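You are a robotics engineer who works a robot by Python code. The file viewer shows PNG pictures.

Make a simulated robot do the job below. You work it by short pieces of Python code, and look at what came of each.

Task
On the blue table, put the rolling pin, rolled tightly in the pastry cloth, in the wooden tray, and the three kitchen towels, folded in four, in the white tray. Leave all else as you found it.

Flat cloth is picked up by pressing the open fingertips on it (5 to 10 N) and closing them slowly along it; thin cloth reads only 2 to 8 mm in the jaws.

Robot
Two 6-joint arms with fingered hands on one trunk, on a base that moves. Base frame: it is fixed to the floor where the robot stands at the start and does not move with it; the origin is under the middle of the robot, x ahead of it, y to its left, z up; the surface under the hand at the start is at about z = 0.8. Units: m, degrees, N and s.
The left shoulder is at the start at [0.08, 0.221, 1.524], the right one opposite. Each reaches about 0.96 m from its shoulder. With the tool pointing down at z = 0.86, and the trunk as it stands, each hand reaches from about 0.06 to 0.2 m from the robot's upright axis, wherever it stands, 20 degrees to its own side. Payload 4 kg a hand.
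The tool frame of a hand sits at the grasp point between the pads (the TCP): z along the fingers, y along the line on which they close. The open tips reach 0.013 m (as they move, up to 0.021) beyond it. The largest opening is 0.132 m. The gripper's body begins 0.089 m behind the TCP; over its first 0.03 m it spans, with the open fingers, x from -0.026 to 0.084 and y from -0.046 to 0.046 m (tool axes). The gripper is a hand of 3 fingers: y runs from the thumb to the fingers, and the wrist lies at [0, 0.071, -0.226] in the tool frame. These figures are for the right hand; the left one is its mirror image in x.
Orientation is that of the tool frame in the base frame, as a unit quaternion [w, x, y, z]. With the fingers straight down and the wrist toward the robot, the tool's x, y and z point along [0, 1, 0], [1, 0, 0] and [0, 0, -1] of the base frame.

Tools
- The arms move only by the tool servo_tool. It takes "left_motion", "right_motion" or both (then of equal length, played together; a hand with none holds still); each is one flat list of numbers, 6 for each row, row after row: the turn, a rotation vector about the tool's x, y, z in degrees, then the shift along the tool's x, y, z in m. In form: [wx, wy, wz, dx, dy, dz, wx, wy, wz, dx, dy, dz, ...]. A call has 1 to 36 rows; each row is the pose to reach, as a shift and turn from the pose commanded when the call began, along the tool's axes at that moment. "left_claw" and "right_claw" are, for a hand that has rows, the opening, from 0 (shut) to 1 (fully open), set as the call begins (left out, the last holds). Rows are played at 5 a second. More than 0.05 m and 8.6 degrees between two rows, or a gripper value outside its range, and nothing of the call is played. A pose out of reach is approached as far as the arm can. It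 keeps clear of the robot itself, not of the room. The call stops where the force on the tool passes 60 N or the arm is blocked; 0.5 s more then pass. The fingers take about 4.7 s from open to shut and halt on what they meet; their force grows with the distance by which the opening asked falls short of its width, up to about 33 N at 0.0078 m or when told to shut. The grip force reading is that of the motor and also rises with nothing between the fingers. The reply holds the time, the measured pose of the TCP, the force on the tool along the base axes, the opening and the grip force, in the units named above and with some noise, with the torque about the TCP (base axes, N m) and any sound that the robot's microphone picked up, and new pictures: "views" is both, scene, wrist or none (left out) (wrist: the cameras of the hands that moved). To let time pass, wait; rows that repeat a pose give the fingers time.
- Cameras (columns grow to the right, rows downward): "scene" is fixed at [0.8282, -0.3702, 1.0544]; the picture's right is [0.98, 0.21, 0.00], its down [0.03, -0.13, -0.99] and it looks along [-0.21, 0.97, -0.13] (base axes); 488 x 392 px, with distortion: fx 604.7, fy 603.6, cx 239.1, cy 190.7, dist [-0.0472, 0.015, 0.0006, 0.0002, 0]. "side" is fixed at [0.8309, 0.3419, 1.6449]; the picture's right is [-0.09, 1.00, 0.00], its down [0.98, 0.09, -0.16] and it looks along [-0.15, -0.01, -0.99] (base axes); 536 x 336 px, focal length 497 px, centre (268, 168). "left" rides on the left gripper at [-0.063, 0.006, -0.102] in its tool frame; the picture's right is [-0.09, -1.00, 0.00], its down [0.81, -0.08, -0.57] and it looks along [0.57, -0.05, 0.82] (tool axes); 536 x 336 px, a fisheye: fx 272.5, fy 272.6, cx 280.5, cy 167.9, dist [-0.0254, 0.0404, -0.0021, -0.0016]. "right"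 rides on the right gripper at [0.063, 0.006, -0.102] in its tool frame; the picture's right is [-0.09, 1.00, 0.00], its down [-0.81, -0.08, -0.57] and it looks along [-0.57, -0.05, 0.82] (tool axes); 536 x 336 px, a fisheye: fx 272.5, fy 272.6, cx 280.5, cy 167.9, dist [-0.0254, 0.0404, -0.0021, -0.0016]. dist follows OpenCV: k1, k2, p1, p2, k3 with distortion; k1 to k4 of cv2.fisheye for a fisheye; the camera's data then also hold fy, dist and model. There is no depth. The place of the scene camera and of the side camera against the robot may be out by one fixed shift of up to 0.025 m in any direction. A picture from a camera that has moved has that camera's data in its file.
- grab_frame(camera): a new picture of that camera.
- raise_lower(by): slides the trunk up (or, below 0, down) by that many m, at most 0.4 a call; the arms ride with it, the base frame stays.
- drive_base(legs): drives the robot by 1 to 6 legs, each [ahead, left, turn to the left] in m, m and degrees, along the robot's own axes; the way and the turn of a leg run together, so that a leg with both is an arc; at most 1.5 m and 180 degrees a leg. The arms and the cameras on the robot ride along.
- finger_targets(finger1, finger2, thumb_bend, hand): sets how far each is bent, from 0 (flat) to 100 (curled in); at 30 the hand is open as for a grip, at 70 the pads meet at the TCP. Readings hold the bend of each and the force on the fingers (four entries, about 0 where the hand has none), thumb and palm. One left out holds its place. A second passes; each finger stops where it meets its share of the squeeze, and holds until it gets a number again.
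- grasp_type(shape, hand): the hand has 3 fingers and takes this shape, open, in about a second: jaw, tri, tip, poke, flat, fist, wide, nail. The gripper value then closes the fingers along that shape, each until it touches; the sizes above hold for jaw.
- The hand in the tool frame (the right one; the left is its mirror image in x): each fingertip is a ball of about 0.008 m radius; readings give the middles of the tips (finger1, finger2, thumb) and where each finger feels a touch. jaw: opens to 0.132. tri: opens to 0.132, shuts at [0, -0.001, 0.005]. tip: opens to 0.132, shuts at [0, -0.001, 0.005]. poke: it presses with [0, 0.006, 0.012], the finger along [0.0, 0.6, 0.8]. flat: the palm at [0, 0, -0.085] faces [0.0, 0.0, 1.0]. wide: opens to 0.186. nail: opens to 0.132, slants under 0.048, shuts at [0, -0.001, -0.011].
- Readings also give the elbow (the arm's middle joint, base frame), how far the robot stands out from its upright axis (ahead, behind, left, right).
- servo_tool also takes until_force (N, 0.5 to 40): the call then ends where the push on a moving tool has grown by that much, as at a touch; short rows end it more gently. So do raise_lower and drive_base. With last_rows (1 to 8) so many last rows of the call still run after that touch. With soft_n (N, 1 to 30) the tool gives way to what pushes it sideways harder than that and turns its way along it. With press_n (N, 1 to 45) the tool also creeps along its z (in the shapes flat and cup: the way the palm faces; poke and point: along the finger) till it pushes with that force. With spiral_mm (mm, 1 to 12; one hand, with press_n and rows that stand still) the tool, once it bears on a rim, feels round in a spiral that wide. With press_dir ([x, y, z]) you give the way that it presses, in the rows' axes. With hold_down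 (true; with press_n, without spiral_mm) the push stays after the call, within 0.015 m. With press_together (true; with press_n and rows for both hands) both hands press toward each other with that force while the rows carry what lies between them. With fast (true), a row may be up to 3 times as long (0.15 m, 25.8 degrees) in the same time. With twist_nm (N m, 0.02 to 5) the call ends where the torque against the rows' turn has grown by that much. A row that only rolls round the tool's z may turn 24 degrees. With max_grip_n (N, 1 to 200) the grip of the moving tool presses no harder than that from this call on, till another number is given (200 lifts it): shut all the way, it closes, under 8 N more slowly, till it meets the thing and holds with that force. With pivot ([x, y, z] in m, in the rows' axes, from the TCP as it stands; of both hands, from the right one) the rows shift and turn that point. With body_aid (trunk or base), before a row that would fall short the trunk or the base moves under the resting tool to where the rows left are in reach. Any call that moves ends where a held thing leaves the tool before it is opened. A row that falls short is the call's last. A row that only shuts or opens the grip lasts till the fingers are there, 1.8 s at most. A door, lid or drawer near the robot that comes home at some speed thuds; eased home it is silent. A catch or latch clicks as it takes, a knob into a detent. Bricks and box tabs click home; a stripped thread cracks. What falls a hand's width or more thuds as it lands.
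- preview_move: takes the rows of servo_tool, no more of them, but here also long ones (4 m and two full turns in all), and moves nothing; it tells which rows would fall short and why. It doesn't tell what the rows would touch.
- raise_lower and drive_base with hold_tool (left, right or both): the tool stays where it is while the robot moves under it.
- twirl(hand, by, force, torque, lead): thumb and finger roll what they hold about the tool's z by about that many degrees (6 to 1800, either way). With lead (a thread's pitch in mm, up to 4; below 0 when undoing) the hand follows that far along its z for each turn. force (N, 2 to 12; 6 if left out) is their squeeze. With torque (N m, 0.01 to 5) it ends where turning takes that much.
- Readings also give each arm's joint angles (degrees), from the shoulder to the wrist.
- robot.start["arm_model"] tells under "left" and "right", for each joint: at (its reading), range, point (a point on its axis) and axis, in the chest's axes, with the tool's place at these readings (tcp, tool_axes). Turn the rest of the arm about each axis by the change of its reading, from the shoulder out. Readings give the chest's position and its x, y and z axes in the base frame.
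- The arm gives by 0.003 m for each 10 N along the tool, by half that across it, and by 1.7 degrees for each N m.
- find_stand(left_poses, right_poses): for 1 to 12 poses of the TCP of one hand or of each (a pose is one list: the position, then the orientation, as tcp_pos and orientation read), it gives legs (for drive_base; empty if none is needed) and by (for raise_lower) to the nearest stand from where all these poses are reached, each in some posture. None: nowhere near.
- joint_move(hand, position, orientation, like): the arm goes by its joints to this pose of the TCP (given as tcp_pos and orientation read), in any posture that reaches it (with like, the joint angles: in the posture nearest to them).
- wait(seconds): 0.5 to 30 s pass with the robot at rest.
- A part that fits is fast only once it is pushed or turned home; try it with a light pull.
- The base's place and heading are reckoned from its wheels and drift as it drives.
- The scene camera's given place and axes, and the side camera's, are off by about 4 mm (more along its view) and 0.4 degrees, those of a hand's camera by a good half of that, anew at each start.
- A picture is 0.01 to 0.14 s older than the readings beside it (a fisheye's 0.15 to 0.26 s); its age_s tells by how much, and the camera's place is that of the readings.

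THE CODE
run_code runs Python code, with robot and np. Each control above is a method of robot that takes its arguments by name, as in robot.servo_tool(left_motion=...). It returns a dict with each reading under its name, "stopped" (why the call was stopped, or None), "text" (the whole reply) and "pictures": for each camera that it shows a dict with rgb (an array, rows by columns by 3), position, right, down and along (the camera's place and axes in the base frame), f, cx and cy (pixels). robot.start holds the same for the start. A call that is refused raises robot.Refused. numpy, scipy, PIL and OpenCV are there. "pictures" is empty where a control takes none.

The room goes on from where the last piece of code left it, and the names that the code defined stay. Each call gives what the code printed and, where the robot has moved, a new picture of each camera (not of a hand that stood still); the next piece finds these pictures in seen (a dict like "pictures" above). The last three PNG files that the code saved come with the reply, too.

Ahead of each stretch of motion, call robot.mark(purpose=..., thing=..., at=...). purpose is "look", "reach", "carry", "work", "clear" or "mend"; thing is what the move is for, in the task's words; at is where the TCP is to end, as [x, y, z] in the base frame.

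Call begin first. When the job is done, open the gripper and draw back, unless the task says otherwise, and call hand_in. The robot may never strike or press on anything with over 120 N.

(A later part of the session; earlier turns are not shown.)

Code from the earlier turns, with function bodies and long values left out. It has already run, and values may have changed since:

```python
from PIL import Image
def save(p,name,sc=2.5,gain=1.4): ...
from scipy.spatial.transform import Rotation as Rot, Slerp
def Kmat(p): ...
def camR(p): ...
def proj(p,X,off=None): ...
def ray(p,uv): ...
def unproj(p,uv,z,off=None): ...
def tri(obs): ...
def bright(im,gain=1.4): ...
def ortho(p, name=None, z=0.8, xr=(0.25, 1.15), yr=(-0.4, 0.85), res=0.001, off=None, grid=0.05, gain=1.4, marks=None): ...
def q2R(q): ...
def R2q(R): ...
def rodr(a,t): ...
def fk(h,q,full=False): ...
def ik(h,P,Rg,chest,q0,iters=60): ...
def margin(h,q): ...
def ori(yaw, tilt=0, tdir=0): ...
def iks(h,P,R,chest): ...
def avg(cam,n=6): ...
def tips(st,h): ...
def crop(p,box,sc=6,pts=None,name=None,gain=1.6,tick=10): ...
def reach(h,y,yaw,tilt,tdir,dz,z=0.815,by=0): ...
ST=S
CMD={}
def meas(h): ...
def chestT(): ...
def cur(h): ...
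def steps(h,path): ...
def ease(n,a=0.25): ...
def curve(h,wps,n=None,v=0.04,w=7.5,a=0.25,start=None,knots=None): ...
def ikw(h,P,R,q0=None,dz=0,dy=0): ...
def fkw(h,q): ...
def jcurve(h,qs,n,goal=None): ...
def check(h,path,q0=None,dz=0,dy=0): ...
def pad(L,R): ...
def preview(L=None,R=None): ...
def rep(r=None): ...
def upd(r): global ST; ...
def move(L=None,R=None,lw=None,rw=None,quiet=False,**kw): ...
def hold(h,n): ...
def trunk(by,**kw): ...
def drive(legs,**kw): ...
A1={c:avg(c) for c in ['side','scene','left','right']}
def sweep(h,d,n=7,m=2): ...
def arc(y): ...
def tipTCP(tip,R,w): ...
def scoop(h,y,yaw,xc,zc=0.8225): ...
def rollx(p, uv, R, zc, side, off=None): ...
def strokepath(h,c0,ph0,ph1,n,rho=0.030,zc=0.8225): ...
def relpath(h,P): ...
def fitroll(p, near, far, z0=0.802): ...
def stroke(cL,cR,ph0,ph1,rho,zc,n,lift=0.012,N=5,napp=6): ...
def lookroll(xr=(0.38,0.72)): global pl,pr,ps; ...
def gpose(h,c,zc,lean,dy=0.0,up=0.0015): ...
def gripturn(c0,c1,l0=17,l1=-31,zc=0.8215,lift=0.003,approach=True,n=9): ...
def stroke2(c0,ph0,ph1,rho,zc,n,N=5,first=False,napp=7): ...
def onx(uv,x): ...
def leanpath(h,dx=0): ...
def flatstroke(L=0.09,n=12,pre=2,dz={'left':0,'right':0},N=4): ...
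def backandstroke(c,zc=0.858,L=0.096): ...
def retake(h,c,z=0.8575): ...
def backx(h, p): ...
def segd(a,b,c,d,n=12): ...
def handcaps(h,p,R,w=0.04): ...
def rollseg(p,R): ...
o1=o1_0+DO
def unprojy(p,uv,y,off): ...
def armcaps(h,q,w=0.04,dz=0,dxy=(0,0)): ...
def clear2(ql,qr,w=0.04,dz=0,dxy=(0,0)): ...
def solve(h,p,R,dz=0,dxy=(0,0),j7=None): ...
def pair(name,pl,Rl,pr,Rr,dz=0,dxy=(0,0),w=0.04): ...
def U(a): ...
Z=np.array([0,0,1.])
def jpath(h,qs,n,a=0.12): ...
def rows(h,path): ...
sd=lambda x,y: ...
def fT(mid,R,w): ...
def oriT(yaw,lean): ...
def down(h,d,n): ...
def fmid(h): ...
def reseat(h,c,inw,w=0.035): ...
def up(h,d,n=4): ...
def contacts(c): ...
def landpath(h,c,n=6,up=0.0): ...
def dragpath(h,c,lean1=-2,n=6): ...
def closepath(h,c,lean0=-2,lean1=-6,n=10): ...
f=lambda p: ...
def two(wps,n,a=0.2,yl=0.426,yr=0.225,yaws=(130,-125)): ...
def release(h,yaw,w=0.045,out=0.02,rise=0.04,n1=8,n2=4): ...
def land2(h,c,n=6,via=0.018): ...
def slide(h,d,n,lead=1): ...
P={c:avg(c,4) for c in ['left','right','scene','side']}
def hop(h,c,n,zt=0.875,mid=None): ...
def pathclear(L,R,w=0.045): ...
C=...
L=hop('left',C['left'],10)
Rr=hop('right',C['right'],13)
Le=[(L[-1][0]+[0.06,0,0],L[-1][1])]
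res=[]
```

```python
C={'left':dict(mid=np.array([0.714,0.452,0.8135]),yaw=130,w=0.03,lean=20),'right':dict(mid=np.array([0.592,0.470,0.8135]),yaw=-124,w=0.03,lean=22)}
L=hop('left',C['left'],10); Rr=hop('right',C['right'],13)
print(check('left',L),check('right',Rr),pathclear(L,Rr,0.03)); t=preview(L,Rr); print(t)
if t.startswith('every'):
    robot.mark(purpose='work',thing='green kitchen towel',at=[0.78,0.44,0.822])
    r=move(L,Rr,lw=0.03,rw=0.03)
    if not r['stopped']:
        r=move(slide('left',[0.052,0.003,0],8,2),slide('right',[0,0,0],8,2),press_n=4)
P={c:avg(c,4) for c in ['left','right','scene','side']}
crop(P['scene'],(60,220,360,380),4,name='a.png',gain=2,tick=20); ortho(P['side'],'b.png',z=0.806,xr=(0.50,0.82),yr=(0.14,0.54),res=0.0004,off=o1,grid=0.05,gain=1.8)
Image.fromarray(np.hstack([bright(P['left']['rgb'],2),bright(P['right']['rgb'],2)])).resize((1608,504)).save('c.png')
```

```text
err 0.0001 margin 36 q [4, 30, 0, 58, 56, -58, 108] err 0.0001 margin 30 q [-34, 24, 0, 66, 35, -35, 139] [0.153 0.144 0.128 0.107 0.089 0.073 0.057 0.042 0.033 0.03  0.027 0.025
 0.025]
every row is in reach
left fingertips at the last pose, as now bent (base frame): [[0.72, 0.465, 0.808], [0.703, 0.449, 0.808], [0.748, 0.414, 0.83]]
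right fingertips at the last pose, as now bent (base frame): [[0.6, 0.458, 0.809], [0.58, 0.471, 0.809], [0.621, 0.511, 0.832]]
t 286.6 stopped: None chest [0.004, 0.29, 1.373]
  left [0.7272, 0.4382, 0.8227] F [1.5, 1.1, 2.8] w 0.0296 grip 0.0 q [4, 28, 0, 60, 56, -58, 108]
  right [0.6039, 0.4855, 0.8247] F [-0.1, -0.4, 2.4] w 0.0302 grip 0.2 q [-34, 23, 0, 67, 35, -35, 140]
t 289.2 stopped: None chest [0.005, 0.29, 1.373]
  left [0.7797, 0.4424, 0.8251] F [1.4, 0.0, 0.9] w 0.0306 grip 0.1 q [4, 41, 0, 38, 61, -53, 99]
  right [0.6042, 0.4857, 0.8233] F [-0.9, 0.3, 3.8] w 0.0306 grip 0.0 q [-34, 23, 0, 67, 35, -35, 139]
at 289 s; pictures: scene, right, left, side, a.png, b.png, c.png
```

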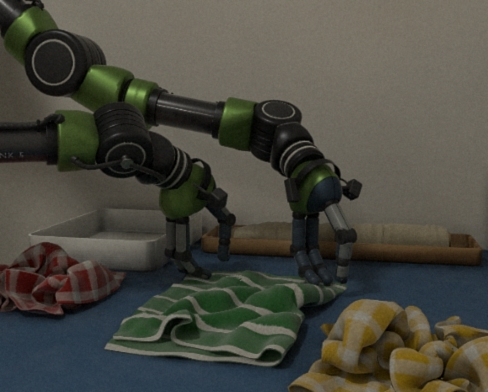

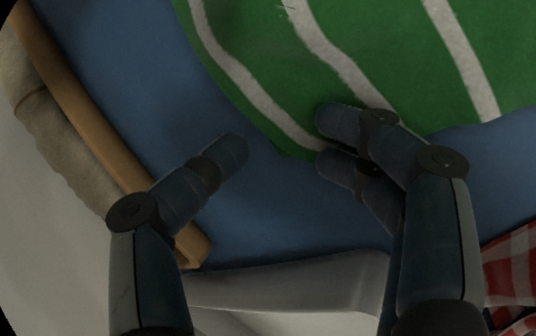

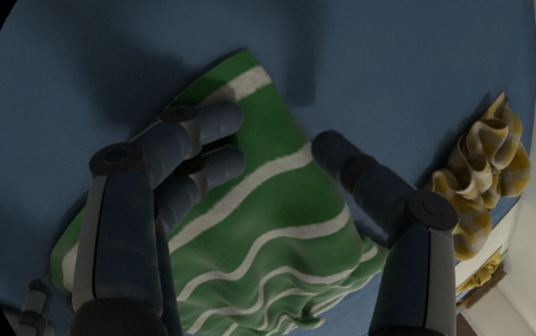

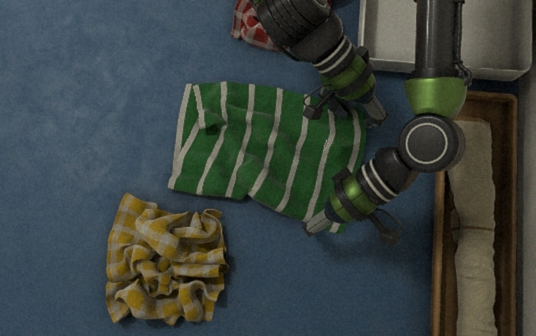

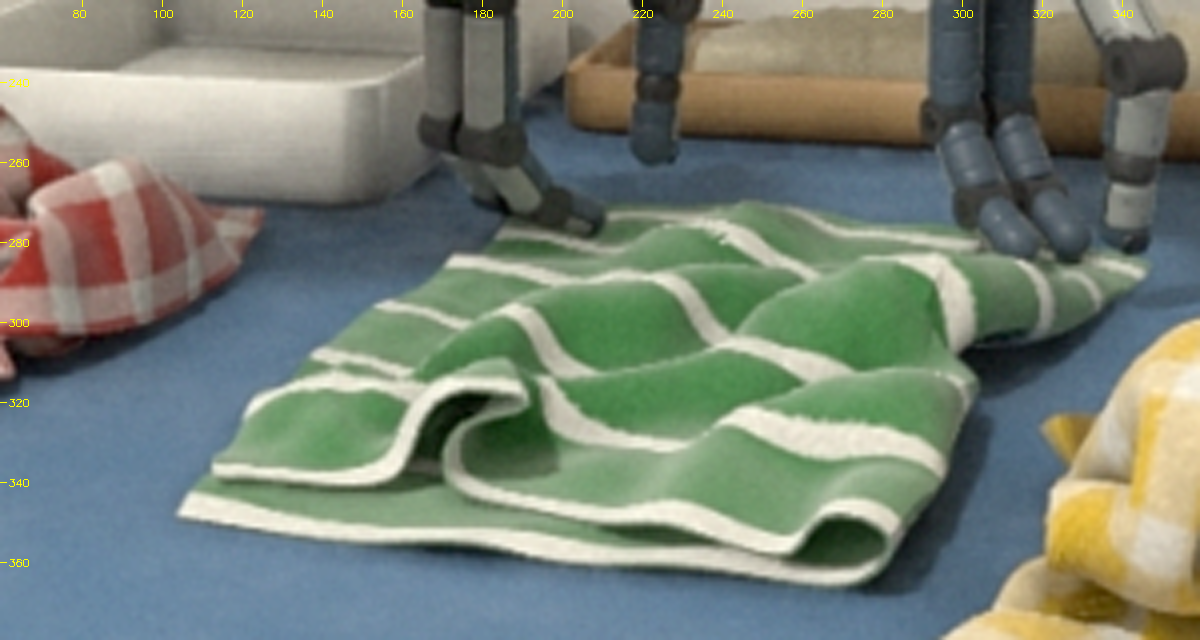

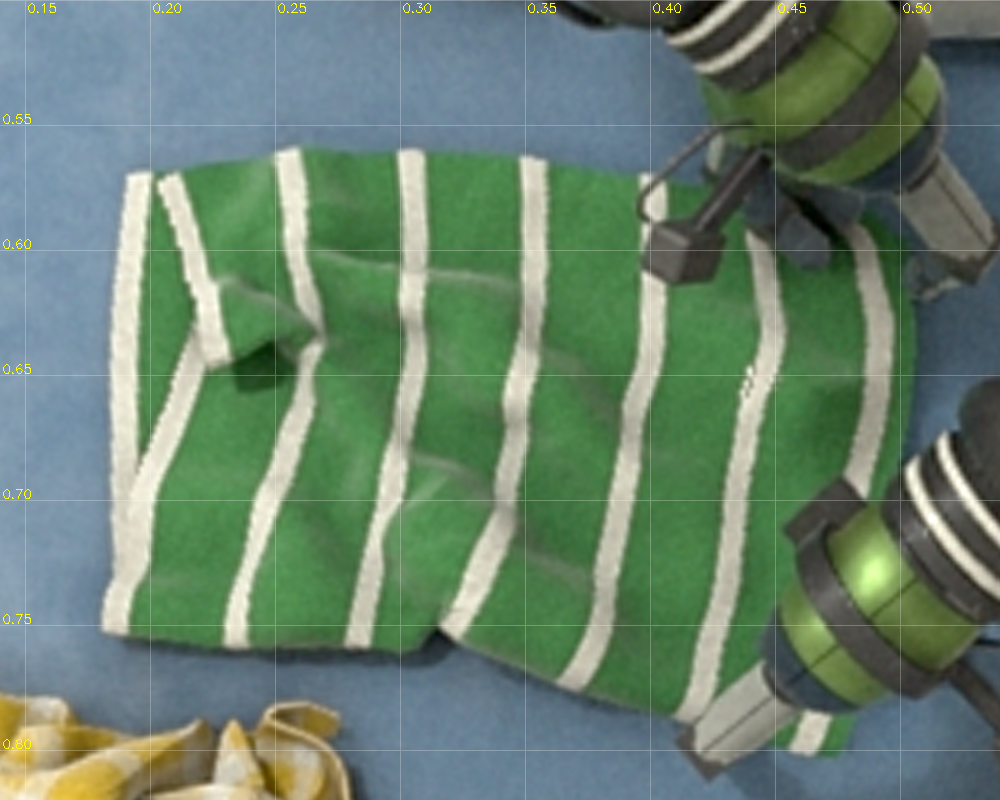

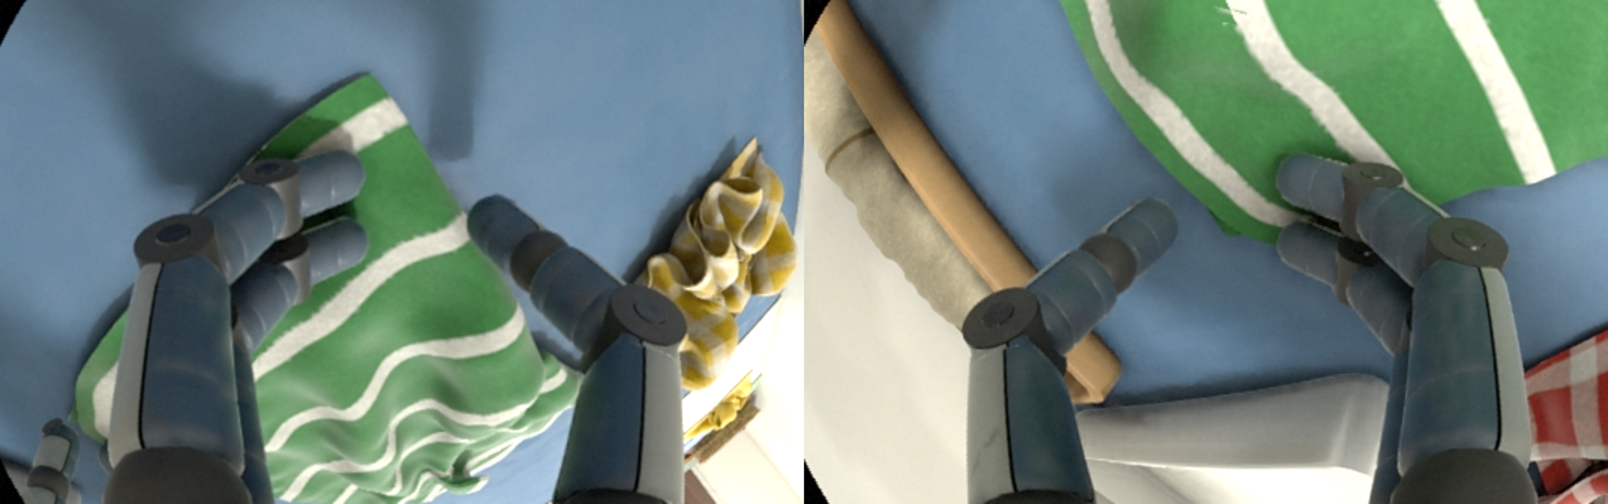

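```python
res=[]
for yr in (-100,-110,-120,-130):
  for lr in (15,22):
    for yl in (110,120,130):
      for ll in (22,):
        Rl=oriT(yl,ll); Rr_=oriT(yr,lr); w=0.03
        q1,e1=solve('right',fT([0.702,0.213,0.813],Rr_,w),Rr_,j7=110); q2,e2=solve('right',fT([0.757,0.213,0.813],Rr_,w),Rr_,j7=110)
        q3,e3=solve('left',fT([0.583,0.226,0.813],Rl,w),Rl,j7=130)
        if max(e1,e2,e3)<0.002: res.append((round(clear2(q3,q1,w),3),yr,lr,yl,ll,round(margin('right',q2)),round(margin('left',q3))))
for x in sorted(res)[::-1][:10]: print(x)
```

```text
(np.float64(0.041), -120, 15, 120, 22, 21, 47)
(np.float64(0.037), -120, 22, 120, 22, 27, 47)
(np.float64(0.035), -120, 15, 130, 22, 21, 33)
(np.float64(0.035), -130, 15, 120, 22, 34, 47)
(np.float64(0.033), -120, 22, 110, 22, 27, 57)
(np.float64(0.032), -120, 22, 130, 22, 27, 33)
(np.float64(0.03), -130, 22, 120, 22, 39, 47)
(np.float64(0.03), -130, 22, 110, 22, 39, 57)
(np.float64(0.029), -130, 15, 130, 22, 34, 33)
(np.float64(0.028), -120, 15, 110, 22, 21, 57)
at 289 s; pictures: none, as the robot has not moved
```

```python
CMD.clear()
C={'left':dict(mid=np.array([0.583,0.226,0.8135]),yaw=120,w=0.03,lean=22),'right':dict(mid=np.array([0.702,0.213,0.8135]),yaw=-120,w=0.03,lean=18)}
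Rl=oriT(120,22); Rr_=oriT(-120,18); pl=fT(C['left']['mid'],Rl,0.03); pr=fT(C['right']['mid'],Rr_,0.03)
p0,R0=cur('left'); p1,R1=cur('right')
L=curve('left',[(p0+[-0.012,0,0.035],R0),((0.69,0.42,0.875),oriT(127,20)),((0.62,0.34,0.875),oriT(123,21)),(pl+[0,0.012,0.032],Rl),(pl,Rl)],n=15,a=0.2)
Rr=curve('right',[(p1+[0,-0.02,0.04],R1),((0.625,0.35,0.878),oriT(-123,20)),((0.69,0.255,0.872),oriT(-121,18)),(pr+[0,0.002,0.022],Rr_),(pr,Rr_)],n=13,a=0.2)
print(check('left',L),check('right',Rr),pathclear(L,Rr,0.03),steps('left',L),steps('right',Rr)); t=preview(L,Rr); print(t)
if t.startswith('every') and pathclear(L,Rr,0.03).min()>0.01:
    robot.mark(purpose='work',thing='green kitchen towel',at=[0.765,0.23,0.822])
    r=move(L,Rr)
    if not r['stopped']:
        r=move(slide('left',[0,-0.008,0],8,2),slide('right',[0.053,-0.008,0],8,2),press_n=4)
P={c:avg(c,4) for c in ['left','right','scene','side']}
crop(P['scene'],(60,220,360,380),4,name='a.png',gain=2,tick=20); ortho(P['side'],'b.png',z=0.806,xr=(0.50,0.84),yr=(0.12,0.54),res=0.0004,off=o1,grid=0.05,gain=1.8)
Image.fromarray(np.hstack([bright(P['left']['rgb'],2),bright(P['right']['rgb'],2)])).resize((1608,504)).save('c.png')
```

```text
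err 0.0001 margin 37 q [-21, 14, 0, 81, 46, -50, 125] err 0.0000 margin 29 q [-4, 31, 0, 56, 54, -60, 108] [ 0.032  0.04   0.057  0.032  0.013  0.013 -0.012 -0.004  0.022  0.028
  0.037  0.034  0.034  0.039  0.039] (np.float64(0.03463098974897733), np.float64(1.1882481357966583)) (np.float64(0.034416441057439594), np.float64(0.7514856020902806))
every row is in reach
left fingertips at the last pose, as now bent (base frame): [[0.592, 0.232, 0.814], [0.572, 0.219, 0.814], [0.604, 0.188, 0.833]]
right fingertips at the last pose, as now bent (base frame): [[0.712, 0.207, 0.812], [0.691, 0.219, 0.812], [0.724, 0.251, 0.828]]
at 289 s; pictures: scene, side, a.png, b.png, c.png
```

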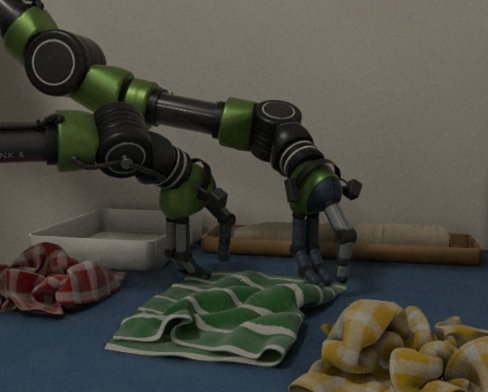

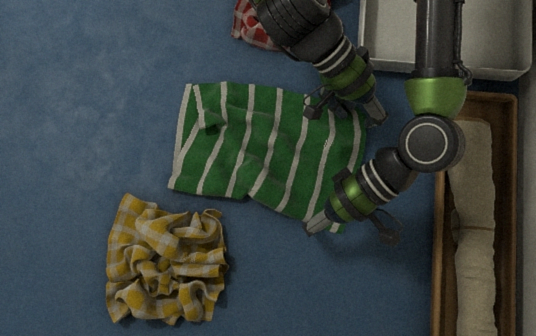

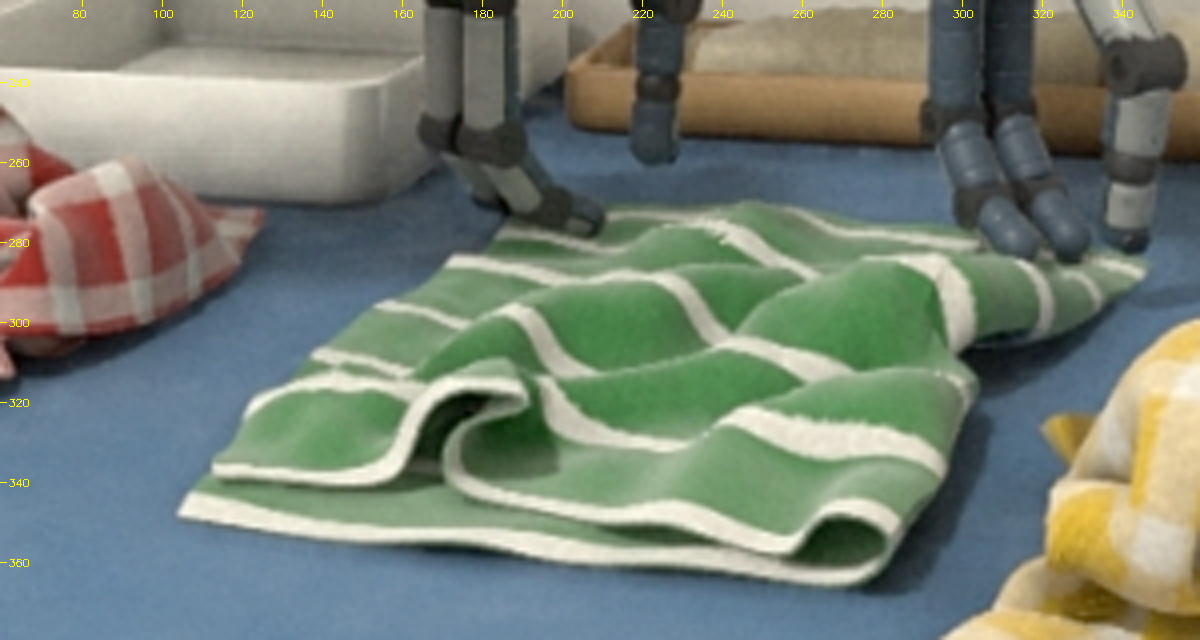

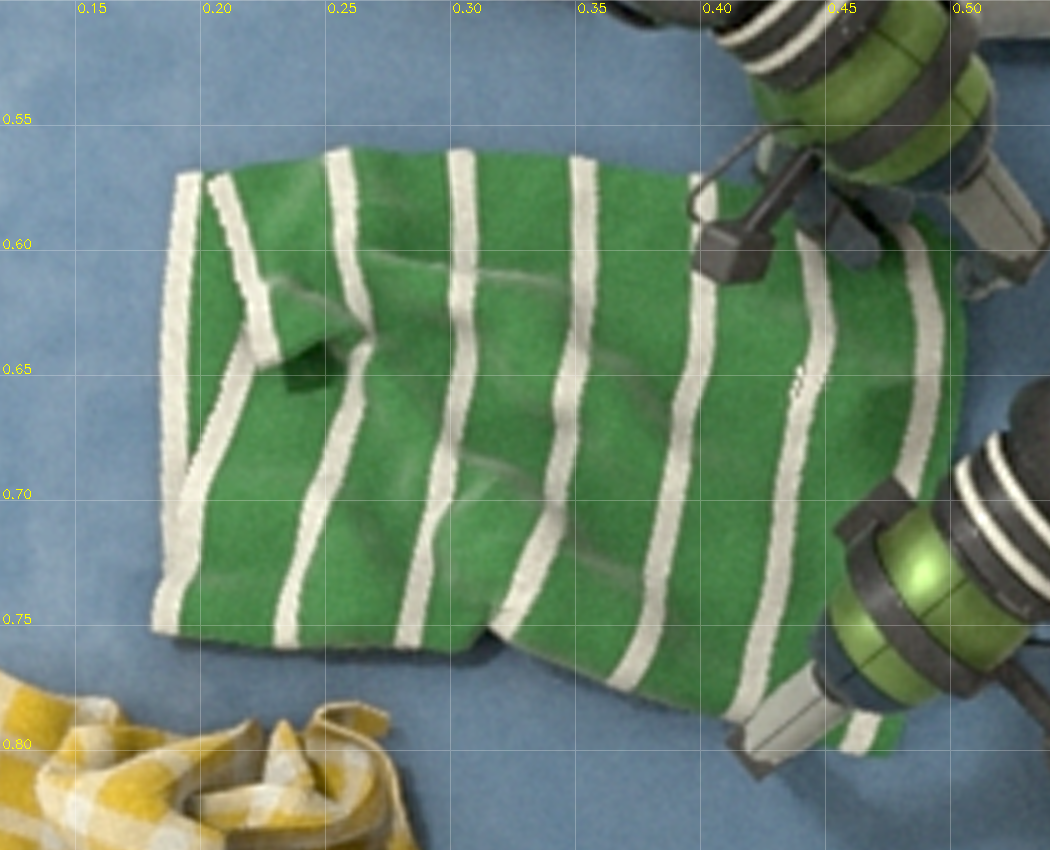

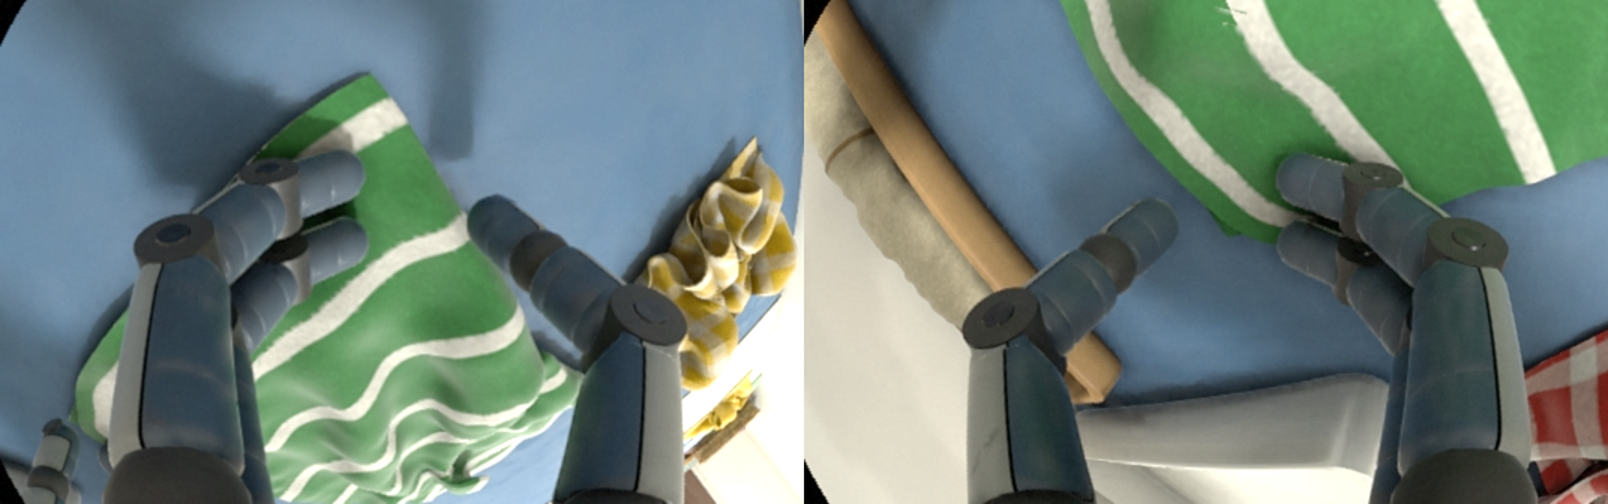

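```python
L=curve('left',[(p0+[-0.012,0.006,0.035],R0),((0.69,0.455,0.875),oriT(127,20)),((0.615,0.365,0.875),oriT(123,21)),(pl+[0,0.012,0.032],Rl),(pl,Rl)],n=16,a=0.2)
Rr=curve('right',[(p1+[0,-0.02,0.04],R1),((0.615,0.34,0.878),oriT(-123,20)),((0.685,0.25,0.872),oriT(-121,18)),(pr+[0,0.002,0.022],Rr_),(pr,Rr_)],n=13,a=0.2)
print(check('left',L),check('right',Rr),pathclear(L,Rr,0.03),steps('left',L),steps('right',Rr)); t=preview(L,Rr); print(t)
def look(xr=(0.50,0.84),yr=(0.12,0.54),box=(60,220,360,380),z=0.806):
    global P
    P={c:avg(c,4) for c in ['left','right','scene','side']}
    crop(P['scene'],box,max(2,min(4,1200//(box[2]-box[0]))),name='a.png',gain=2,tick=20); ortho(P['side'],'b.png',z=z,xr=xr,yr=yr,res=(yr[1]-yr[0])/1000,off=o1,grid=0.05,gain=1.8)
    Image.fromarray(np.hstack([bright(P['left']['rgb'],2),bright(P['right']['rgb'],2)])).resize((1608,504)).save('c.png')
if t.startswith('every') and pathclear(L,Rr,0.03).min()>0.01:
    robot.mark(purpose='work',thing='green kitchen towel',at=[0.765,0.23,0.822])
    r=move(L,Rr)
    if not r['stopped']:
        r=move(slide('left',[0,-0.008,0],8,2),slide('right',[0.053,-0.008,0],8,2),press_n=4)
    look()
```

```text
err 0.0001 margin 37 q [-21, 14, 0, 81, 46, -50, 125] err 0.0000 margin 29 q [-4, 31, 0, 56, 54, -60, 108] [0.034 0.044 0.061 0.042 0.042 0.045 0.03  0.023 0.037 0.051 0.051 0.039
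 0.033 0.034 0.039 0.039] (np.float64(0.03561881608970204), np.float64(1.2500877696288226)) (np.float64(0.035362390502675804), np.float64(0.7764567349912859))
every row is in reach
left fingertips at the last pose, as now bent (base frame): [[0.592, 0.232, 0.814], [0.572, 0.219, 0.814], [0.604, 0.188, 0.833]]
right fingertips at the last pose, as now bent (base frame): [[0.712, 0.207, 0.812], [0.691, 0.219, 0.812], [0.724, 0.251, 0.828]]
t 293.6 stopped: None chest [0.005, 0.288, 1.373]
  left [0.5914, 0.2081, 0.8274] F [0.7, 1.5, 1.3] w 0.0298 grip 0.1 q [-22, 13, 0, 82, 46, -50, 126]
  right [0.7123, 0.2304, 0.8245] F [-0.8, -0.3, 0.8] w 0.0298 grip 0.1 q [-4, 30, 0, 58, 54, -60, 108]
t 296.1 stopped: None chest [0.004, 0.288, 1.373]
  left [0.592, 0.1996, 0.8242] F [1.1, 1.6, 1.8] w 0.0298 grip 0.2 q [-23, 14, 0, 81, 45, -49, 126]
  right [0.7661, 0.2231, 0.8228] F [-1.0, 0.3, 2.0] w 0.0302 grip 0.0 q [-3, 45, 0, 32, 60, -55, 96]
at 296 s; pictures: scene, right, left, side, a.png, b.png, c.png
```

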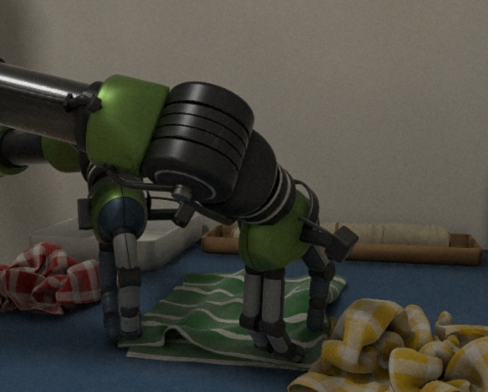

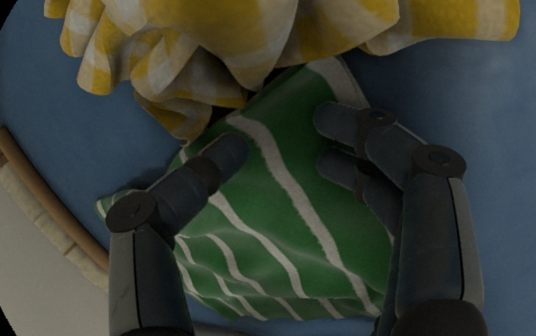

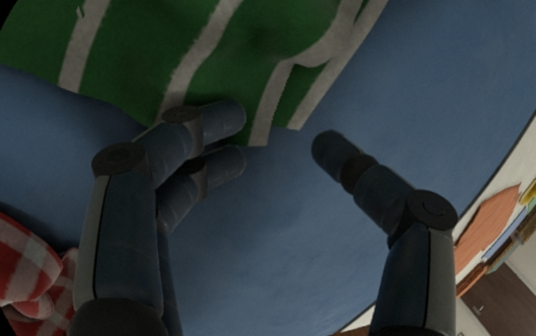

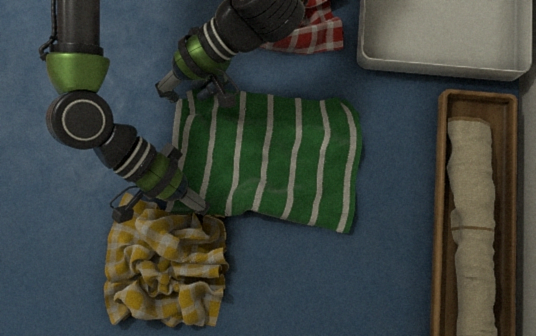

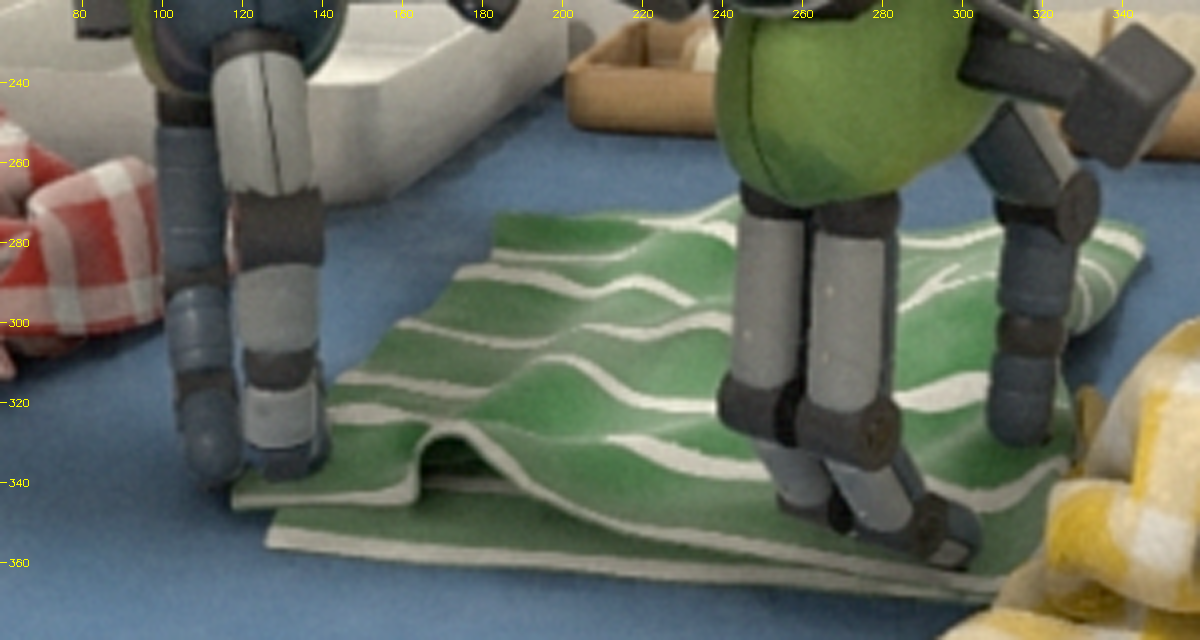

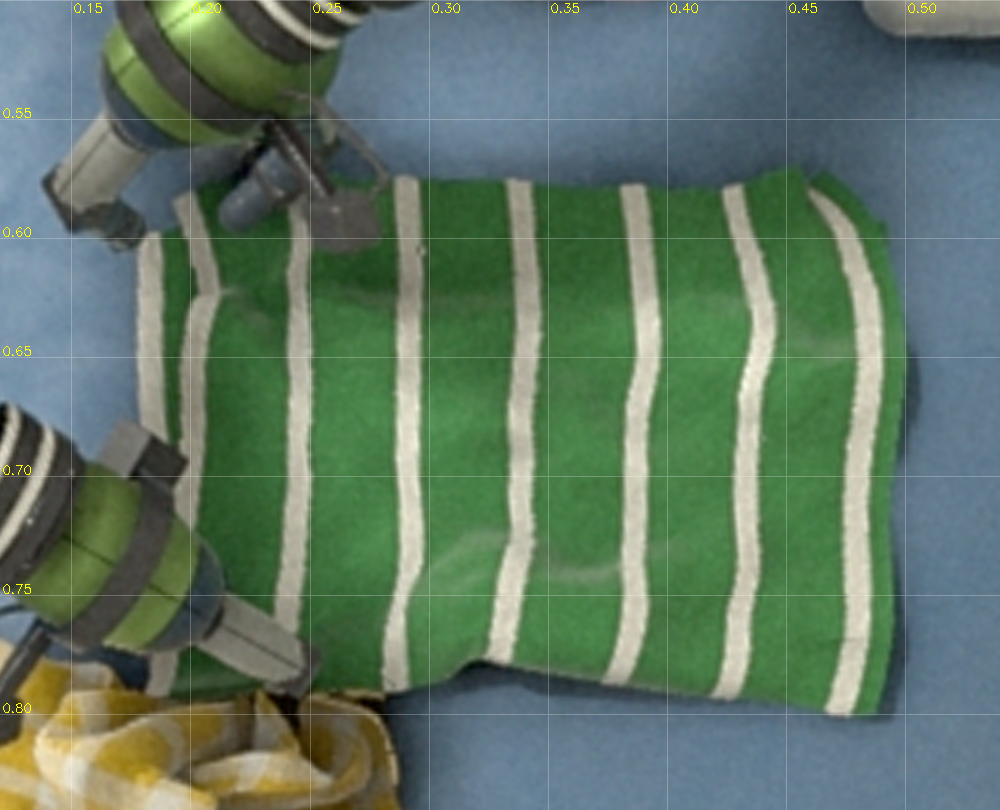

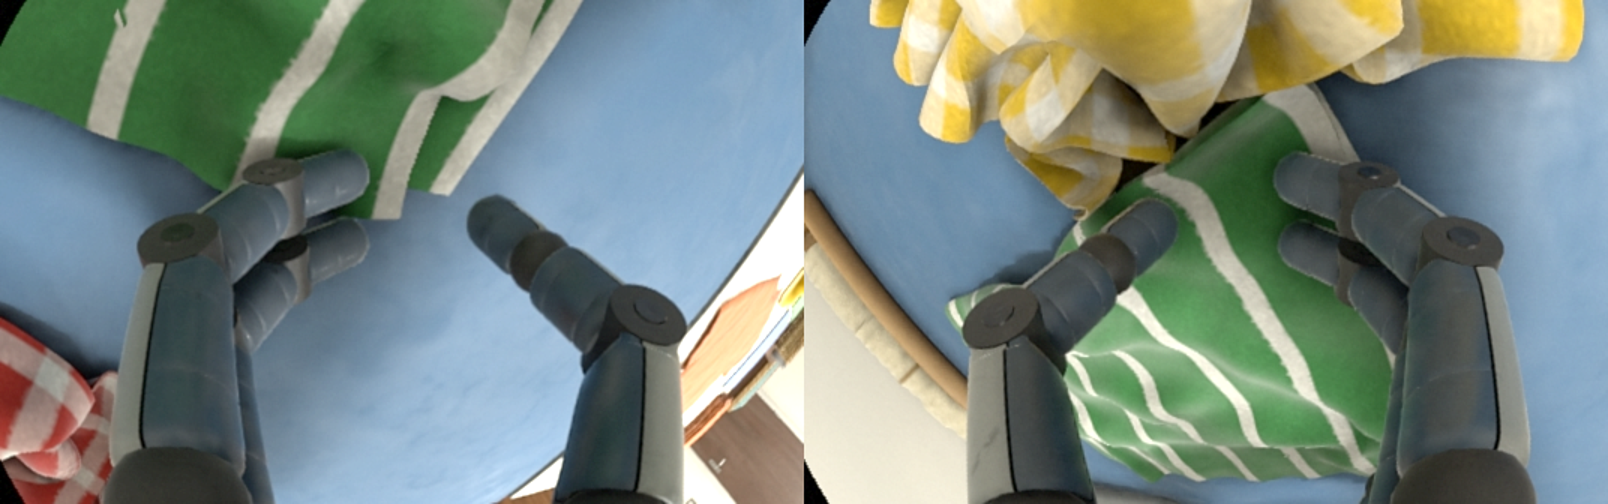

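```python
print('tray far rim',unproj(P['side'],[(361,50),(370,57),(520,70),(531,58),(364,0),(533,0)],0.85,o1).round(3))
print('tray far floor',unproj(P['side'],[(368,52),(368,0)],0.807,o1).round(3))
p=A1['right']; 
try:
    ortho(p,'a.png',z=0.85,xr=(0.22,0.60),yr=(0.2,0.82),res=0.0007,grid=0.05,gain=2)
except Exception as e: print(e)
def best(h,p,yaws,leans,dirs,dz=0,dxy=(0,0),j7=None,top=3):
    out=[]
    for y in yaws:
        for t in leans:
            for d in (dirs if t>0 else [0]):
                R=ori(y,t,d); q,e=solve(h,p,R,dz,dxy,j7)
                if e<0.002:
                    ym=max(max(a[1],b[1])+r for a,b,r in armcaps(h,q,0.02,dz,dxy))
                    if ym<0.76: out.append((round(margin(h,q)),y,t,d,round(ym,3)))
    return sorted(out)[::-1][:top]
for dz in (-0.05,0,0.05,0.1):
    print('dz',dz)
    print(' L hi',best('left',(0.47,0.70,0.98),[150,165,180],[15,25],[45,70,90],dz,j7=140))
    print(' L lo',best('left',(0.34,0.70,0.84),[150,165,180],[15,25],[45,70,90],dz,j7=140))
    print(' R hi',best('right',(0.47,0.54,0.98),[0,-15,-30],[15,25],[20,45,70],dz,j7=60))
    print(' R lo',best('right',(0.34,0.54,0.84),[0,-15,-30],[15,25],[20,45,70],dz,j7=60))
```

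```text
tray far rim [[0.5   0.482 0.85 ]
 [0.511 0.498 0.85 ]
 [0.511 0.745 0.85 ]
 [0.489 0.763 0.85 ]
 [0.411 0.482 0.85 ]
 [0.386 0.765 0.85 ]]
tray far floor [[0.485 0.501 0.807]
 [0.388 0.496 0.807]]
dz -0.05
 L hi [(16, 180, 15, 90, np.float64(0.758)), (16, 165, 25, 90, np.float64(0.735)), (15, 180, 25, 90, np.float64(0.736))]
 L lo [(16, 150, 15, 90, np.float64(0.752)), (15, 150, 15, 70, np.float64(0.753)), (14, 165, 15, 90, np.float64(0.757))]
 R hi [(7, -30, 25, 70, np.float64(0.567)), (7, -30, 25, 45, np.float64(0.579)), (4, -30, 25, 20, np.float64(0.598))]
 R lo [(24, -30, 25, 45, np.float64(0.579)), (23, -30, 25, 70, np.float64(0.567)), (21, -30, 25, 20, np.float64(0.598))]
dz 0
 L hi [(20, 165, 25, 90, np.float64(0.735)), (20, 165, 15, 90, np.float64(0.757)), (19, 180, 25, 90, np.float64(0.736))]
 L lo [(23, 150, 15, 90, np.float64(0.752)), (22, 150, 15, 70, np.float64(0.753)), (21, 180, 25, 90, np.float64(0.736))]
 R hi [(12, -30, 25, 70, np.float64(0.567)), (12, -30, 25, 45, np.float64(0.579)), (10, -30, 25, 20, np.float64(0.598))]
 R lo [(31, -30, 25, 45, np.float64(0.579)), (29, -30, 25, 70, np.float64(0.567)), (28, -30, 25, 20, np.float64(0.598))]
dz 0.05
 L hi [(26, 165, 15, 90, np.float64(0.757)), (25, 165, 25, 90, np.float64(0.735)), (25, 150, 25, 90, np.float64(0.73))]
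 L lo [(30, 180, 25, 45, np.float64(0.753)), (30, 165, 25, 45, np.float64(0.751)), (30, 150, 25, 45, np.float64(0.745))]
 R hi [(18, -30, 25, 45, np.float64(0.579)), (16, -30, 25, 70, np.float64(0.567)), (16, -30, 25, 20, np.float64(0.598))]
 R lo [(38, -30, 25, 45, np.float64(0.579)), (36, -30, 25, 20, np.float64(0.598)), (34, -30, 25, 70, np.float64(0.567))]
dz 0.1
 L hi [(32, 165, 15, 90, np.float64(0.757)), (32, 150, 25, 90, np.float64(0.73)), (31, 165, 25, 90, np.float64(0.735))]
 L lo [(39, 165, 25, 45, np.float64(0.751)), (39, 150, 25, 45, np.float64(0.745)), (39, 150, 15, 90, np.float64(0.752))]
 R hi [(24, -30, 25, 45, np.float64(0.579)), (23, -30, 25, 20, np.float64(0.598)), (21, -30, 25, 70, np.float64(0.567))]
 R lo [(44, -30, 25, 45, np.float64(0.579)), (44, -30, 25, 20, np.float64(0.598)), (40, -30, 25, 70, np.float64(0.567))]
at 296 s; pictures: a.png
```

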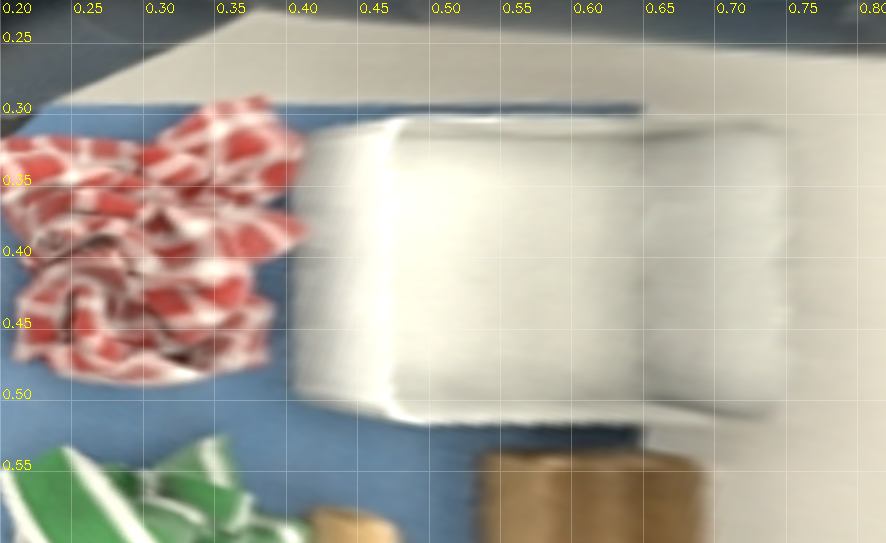

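```python
for dz in (-0.05,-0.1,-0.14):
    for yl,yr in ((90,-90),(100,-100),(105,-90),(105,-80),(105,-110)):
        pair('%.2f %d %d'%(dz,yl,yr),(0.755,0.338,0.817),ori(yl),(0.61,0.338,0.817),ori(yr),dz=dz)
```

```text
-0.05 90 -90 L e0.020 m 23 [ -8  56  25  40 -77  91] | R e0.000 m 30 [-21  31  69  37 -85 112] | clr -0.004 ymax 0.568
-0.05 100 -100 L e0.007 m 16 [ -9  59  18  41 -68  96] | R e0.000 m 35 [-21  29  73  34 -80 122] | clr 0.010 ymax 0.568
-0.05 105 -90 L e0.001 m 10 [ -9  61  12  42 -62  97] | R e0.000 m 30 [-21  31  69  37 -85 112] | clr 0.011 ymax 0.568
-0.05 105 -80 L e0.001 m 10 [ -9  61  12  42 -62  97] | R e0.000 m 25 [-20  33  66  39 -90 103] | clr 0.011 ymax 0.568
-0.05 105 -110 L e0.001 m 10 [ -9  61  12  42 -62  97] | R e0.000 m 40 [-22  27  75  30 -75 131] | clr 0.011 ymax 0.568
-0.10 90 -90 L e0.000 m 10 [ -8  66  12  41 -75  88] | R e0.000 m 24 [-21  32  76  37 -91 117] | clr 0.013 ymax 0.568
-0.10 100 -100 L e0.000 m 30 [ -9  56  32  39 -76 103] | R e0.000 m 29 [-21  30  79  33 -86 126] | clr 0.001 ymax 0.568
-0.10 105 -90 L e0.000 m 35 [ -9  53  37  38 -75 109] | R e0.000 m 24 [-21  32  76  37 -91 117] | clr -0.002 ymax 0.568
-0.10 105 -80 L e0.000 m 35 [ -9  53  37  38 -75 109] | R e0.000 m 19 [-20  34  73  39 -96 108] | clr -0.002 ymax 0.568
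-0.10 105 -110 L e0.000 m 35 [ -9  53  37  38 -75 109] | R e0.000 m 33 [-22  28  82  29 -82 135] | clr -0.002 ymax 0.568
-0.14 90 -90 L e0.000 m 29 [ -8  59  33  40 -86  97] | R e0.000 m 19 [-21  33  80  37 -96 120] | clr 0.001 ymax 0.568
-0.14 100 -100 L e0.000 m 32 [ -9  54  41  38 -83 108] | R e0.000 m 24 [-21  32  83  33 -91 129] | clr -0.003 ymax 0.568
-0.14 105 -90 L e0.000 m 34 [ -9  53  45  37 -81 113] | R e0.000 m 19 [-21  33  80  37 -96 120] | clr -0.005 ymax 0.568
-0.14 105 -80 L e0.000 m 34 [ -9  53  45  37 -81 113] | R e0.000 m 15 [ -20   35   77   40 -100  112] | clr -0.005 ymax 0.568
-0.14 105 -110 L e0.000 m 34 [ -9  53  45  37 -81 113] | R e0.000 m 28 [-22  30  85  29 -87 138] | clr -0.005 ymax 0.568
at 296 s; pictures: none, as the robot has not moved
```

```python
NM=['upper','elbow','fore','fdist','tdist','fprox','tprox','body','cam','wrist']
def worst(ql,qr,w=0.04,dz=0,dxy=(0,0),k=3):
    o=[(round(segd(a,b,c,d)-r-s,3),NM[i],NM[j]) for i,(a,b,r) in enumerate(armcaps('left',ql,w,dz,dxy)) for j,(c,d,s) in enumerate(armcaps('right',qr,w,dz,dxy))]
    return [(float(a),b,c) for a,b,c in sorted(o)[:k]]
for dz,yl,yr in ((-0.1,95,-90),(-0.12,90,-90),(-0.12,90,-105),(-0.12,80,-100),(-0.14,80,-105)):
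    ql,qr=pair('%.2f %d %d'%(dz,yl,yr),(0.755,0.338,0.817),ori(yl),(0.61,0.338,0.817),ori(yr),dz=dz); print('    ',worst(ql,qr,0.04,dz))
```

```text
-0.10 95 -90 L e0.000 m 24 [ -9  59  26  40 -77  97] | R e0.000 m 24 [-21  32  76  37 -91 117] | clr 0.004 ymax 0.568
     [(0.004, 'fore', 'wrist'), (0.009, 'fore', 'body'), (0.014, 'body', 'cam')]
-0.12 90 -90 L e0.000 m 25 [ -8  60  27  40 -82  94] | R e0.000 m 22 [-21  33  78  37 -93 119] | clr 0.004 ymax 0.568
     [(0.004, 'fore', 'wrist'), (0.009, 'fore', 'body'), (0.014, 'body', 'cam')]
-0.12 90 -105 L e0.000 m 25 [ -8  60  27  40 -82  94] | R e0.000 m 29 [-22  30  82  31 -86 132] | clr 0.004 ymax 0.568
     [(0.004, 'fore', 'wrist'), (0.009, 'fore', 'body'), (0.021, 'body', 'cam')]
-0.12 80 -100 L e0.006 m 16 [ -8  65  18  40 -85  84] | R e0.000 m 26 [-21  31  81  33 -89 127] | clr 0.009 ymax 0.568
     [(0.009, 'fore', 'wrist'), (0.013, 'body', 'cam'), (0.014, 'fore', 'body')]
-0.14 80 -105 L e0.000 m 10 [ -8  69  12  40 -84  83] | R e0.000 m 26 [-22  31  84  31 -89 133] | clr 0.011 ymax 0.568
     [(0.011, 'fore', 'wrist'), (0.016, 'fore', 'body'), (0.021, 'body', 'cam')]
at 296 s; pictures: none, as the robot has not moved
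```

```python
CMD.clear()
p0,R0=cur('left'); p1,R1=cur('right')
hl=(np.array([0.755,0.340,0.985]),ori(92)); hr=(np.array([0.608,0.336,0.985]),ori(-95))
L=curve('left',[(p0+[-0.005,0.02,0.04],R0),((0.61,0.35,0.92),oriT(112,14)),((0.69,0.41,0.96),oriT(102,7)),((0.745,0.375,0.98),oriT(94,2)),hl],n=16,a=0.2)
Rr=curve('right',[(p1+[-0.02,-0.008,0.045],R1),((0.69,0.19,0.915),oriT(-112,12)),((0.625,0.205,0.955),oriT(-104,6)),((0.606,0.28,0.98),oriT(-97,2)),hr],n=16,a=0.2)
print(check('left',L),check('right',Rr),pathclear(L,Rr,0.04),steps('left',L),steps('right',Rr)); t=preview(L,Rr); print(t)
```

```text
err 0.0001 margin 20 q [-8, 57, 0, 40, 39, -89, 103] err 0.0001 margin 16 q [-21, 34, 0, 85, 36, -97, 127] [0.082 0.087 0.079 0.073 0.075 0.081 0.072 0.065 0.07  0.081 0.084 0.086
 0.072 0.041 0.02  0.002] (np.float64(0.033248677974249824), np.float64(4.055339319235752)) (np.float64(0.029061992884509093), np.float64(3.2430572841113707))
every row is in reach
left fingertips at the last pose, as now bent (base frame): [[0.767, 0.364, 0.979], [0.743, 0.362, 0.979], [0.757, 0.316, 0.98]]
right fingertips at the last pose, as now bent (base frame): [[0.617, 0.311, 0.98], [0.593, 0.314, 0.98], [0.609, 0.359, 0.981]]
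at 296 s; pictures: scene, side
```

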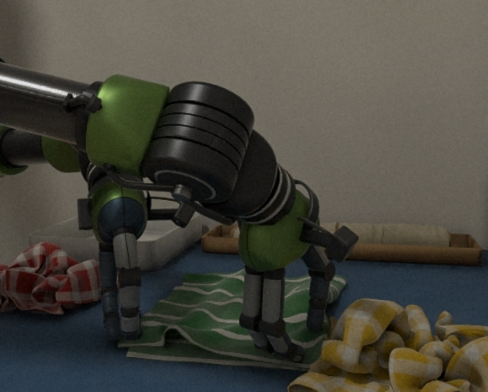

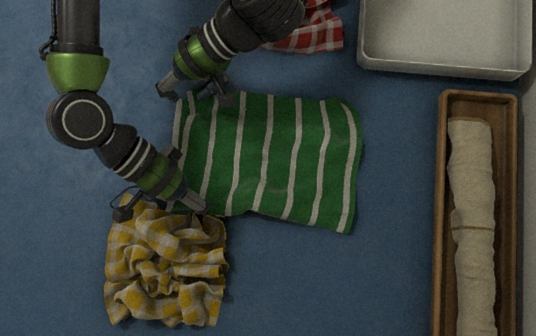

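```python
print(ST['time'], ST['left_tcp_pos'], ST['right_tcp_pos'], L[-1][0], Rr[-1][0])
assert abs(ST['time']-296.1)<0.5 and len(L)==16
robot.mark(purpose='reach',thing='green kitchen towel',at=[0.755,0.34,0.875])
r=move(L,Rr,lw=0.042,rw=0.042)
if not r['stopped']:
    r=trunk(-0.11)
look()
```

```text
296.1 [0.592, 0.1996, 0.8242] [0.7661, 0.2231, 0.8228] [0.755 0.34  0.985] [0.608 0.336 0.985]
t 299.9 stopped: None chest [0.006, 0.289, 1.373]
  left [0.7562, 0.3401, 0.9838] F [0.1, 1.6, 0.8] w 0.0428 grip 0.1 q [-8, 57, 0, 42, 39, -90, 104]
  right [0.607, 0.336, 0.9858] F [0.2, -0.9, 0.0] w 0.0426 grip 0.1 q [-21, 33, 0, 87, 36, -97, 128]
t 301.8 stopped: None chest [0.005, 0.289, 1.264]
  left [0.756, 0.3398, 0.8743] F [0.4, 0.9, 1.2] w 0.0428 grip 0.1 q [-8, 57, 0, 42, 39, -90, 103]
  right [0.6069, 0.3365, 0.8764] F [-0.7, -0.3, 0.7] w 0.0426 grip 0.0 q [-21, 33, 0, 87, 36, -97, 127]
at 302 s; pictures: scene, right, left, side, a.png, b.png, c.png
```

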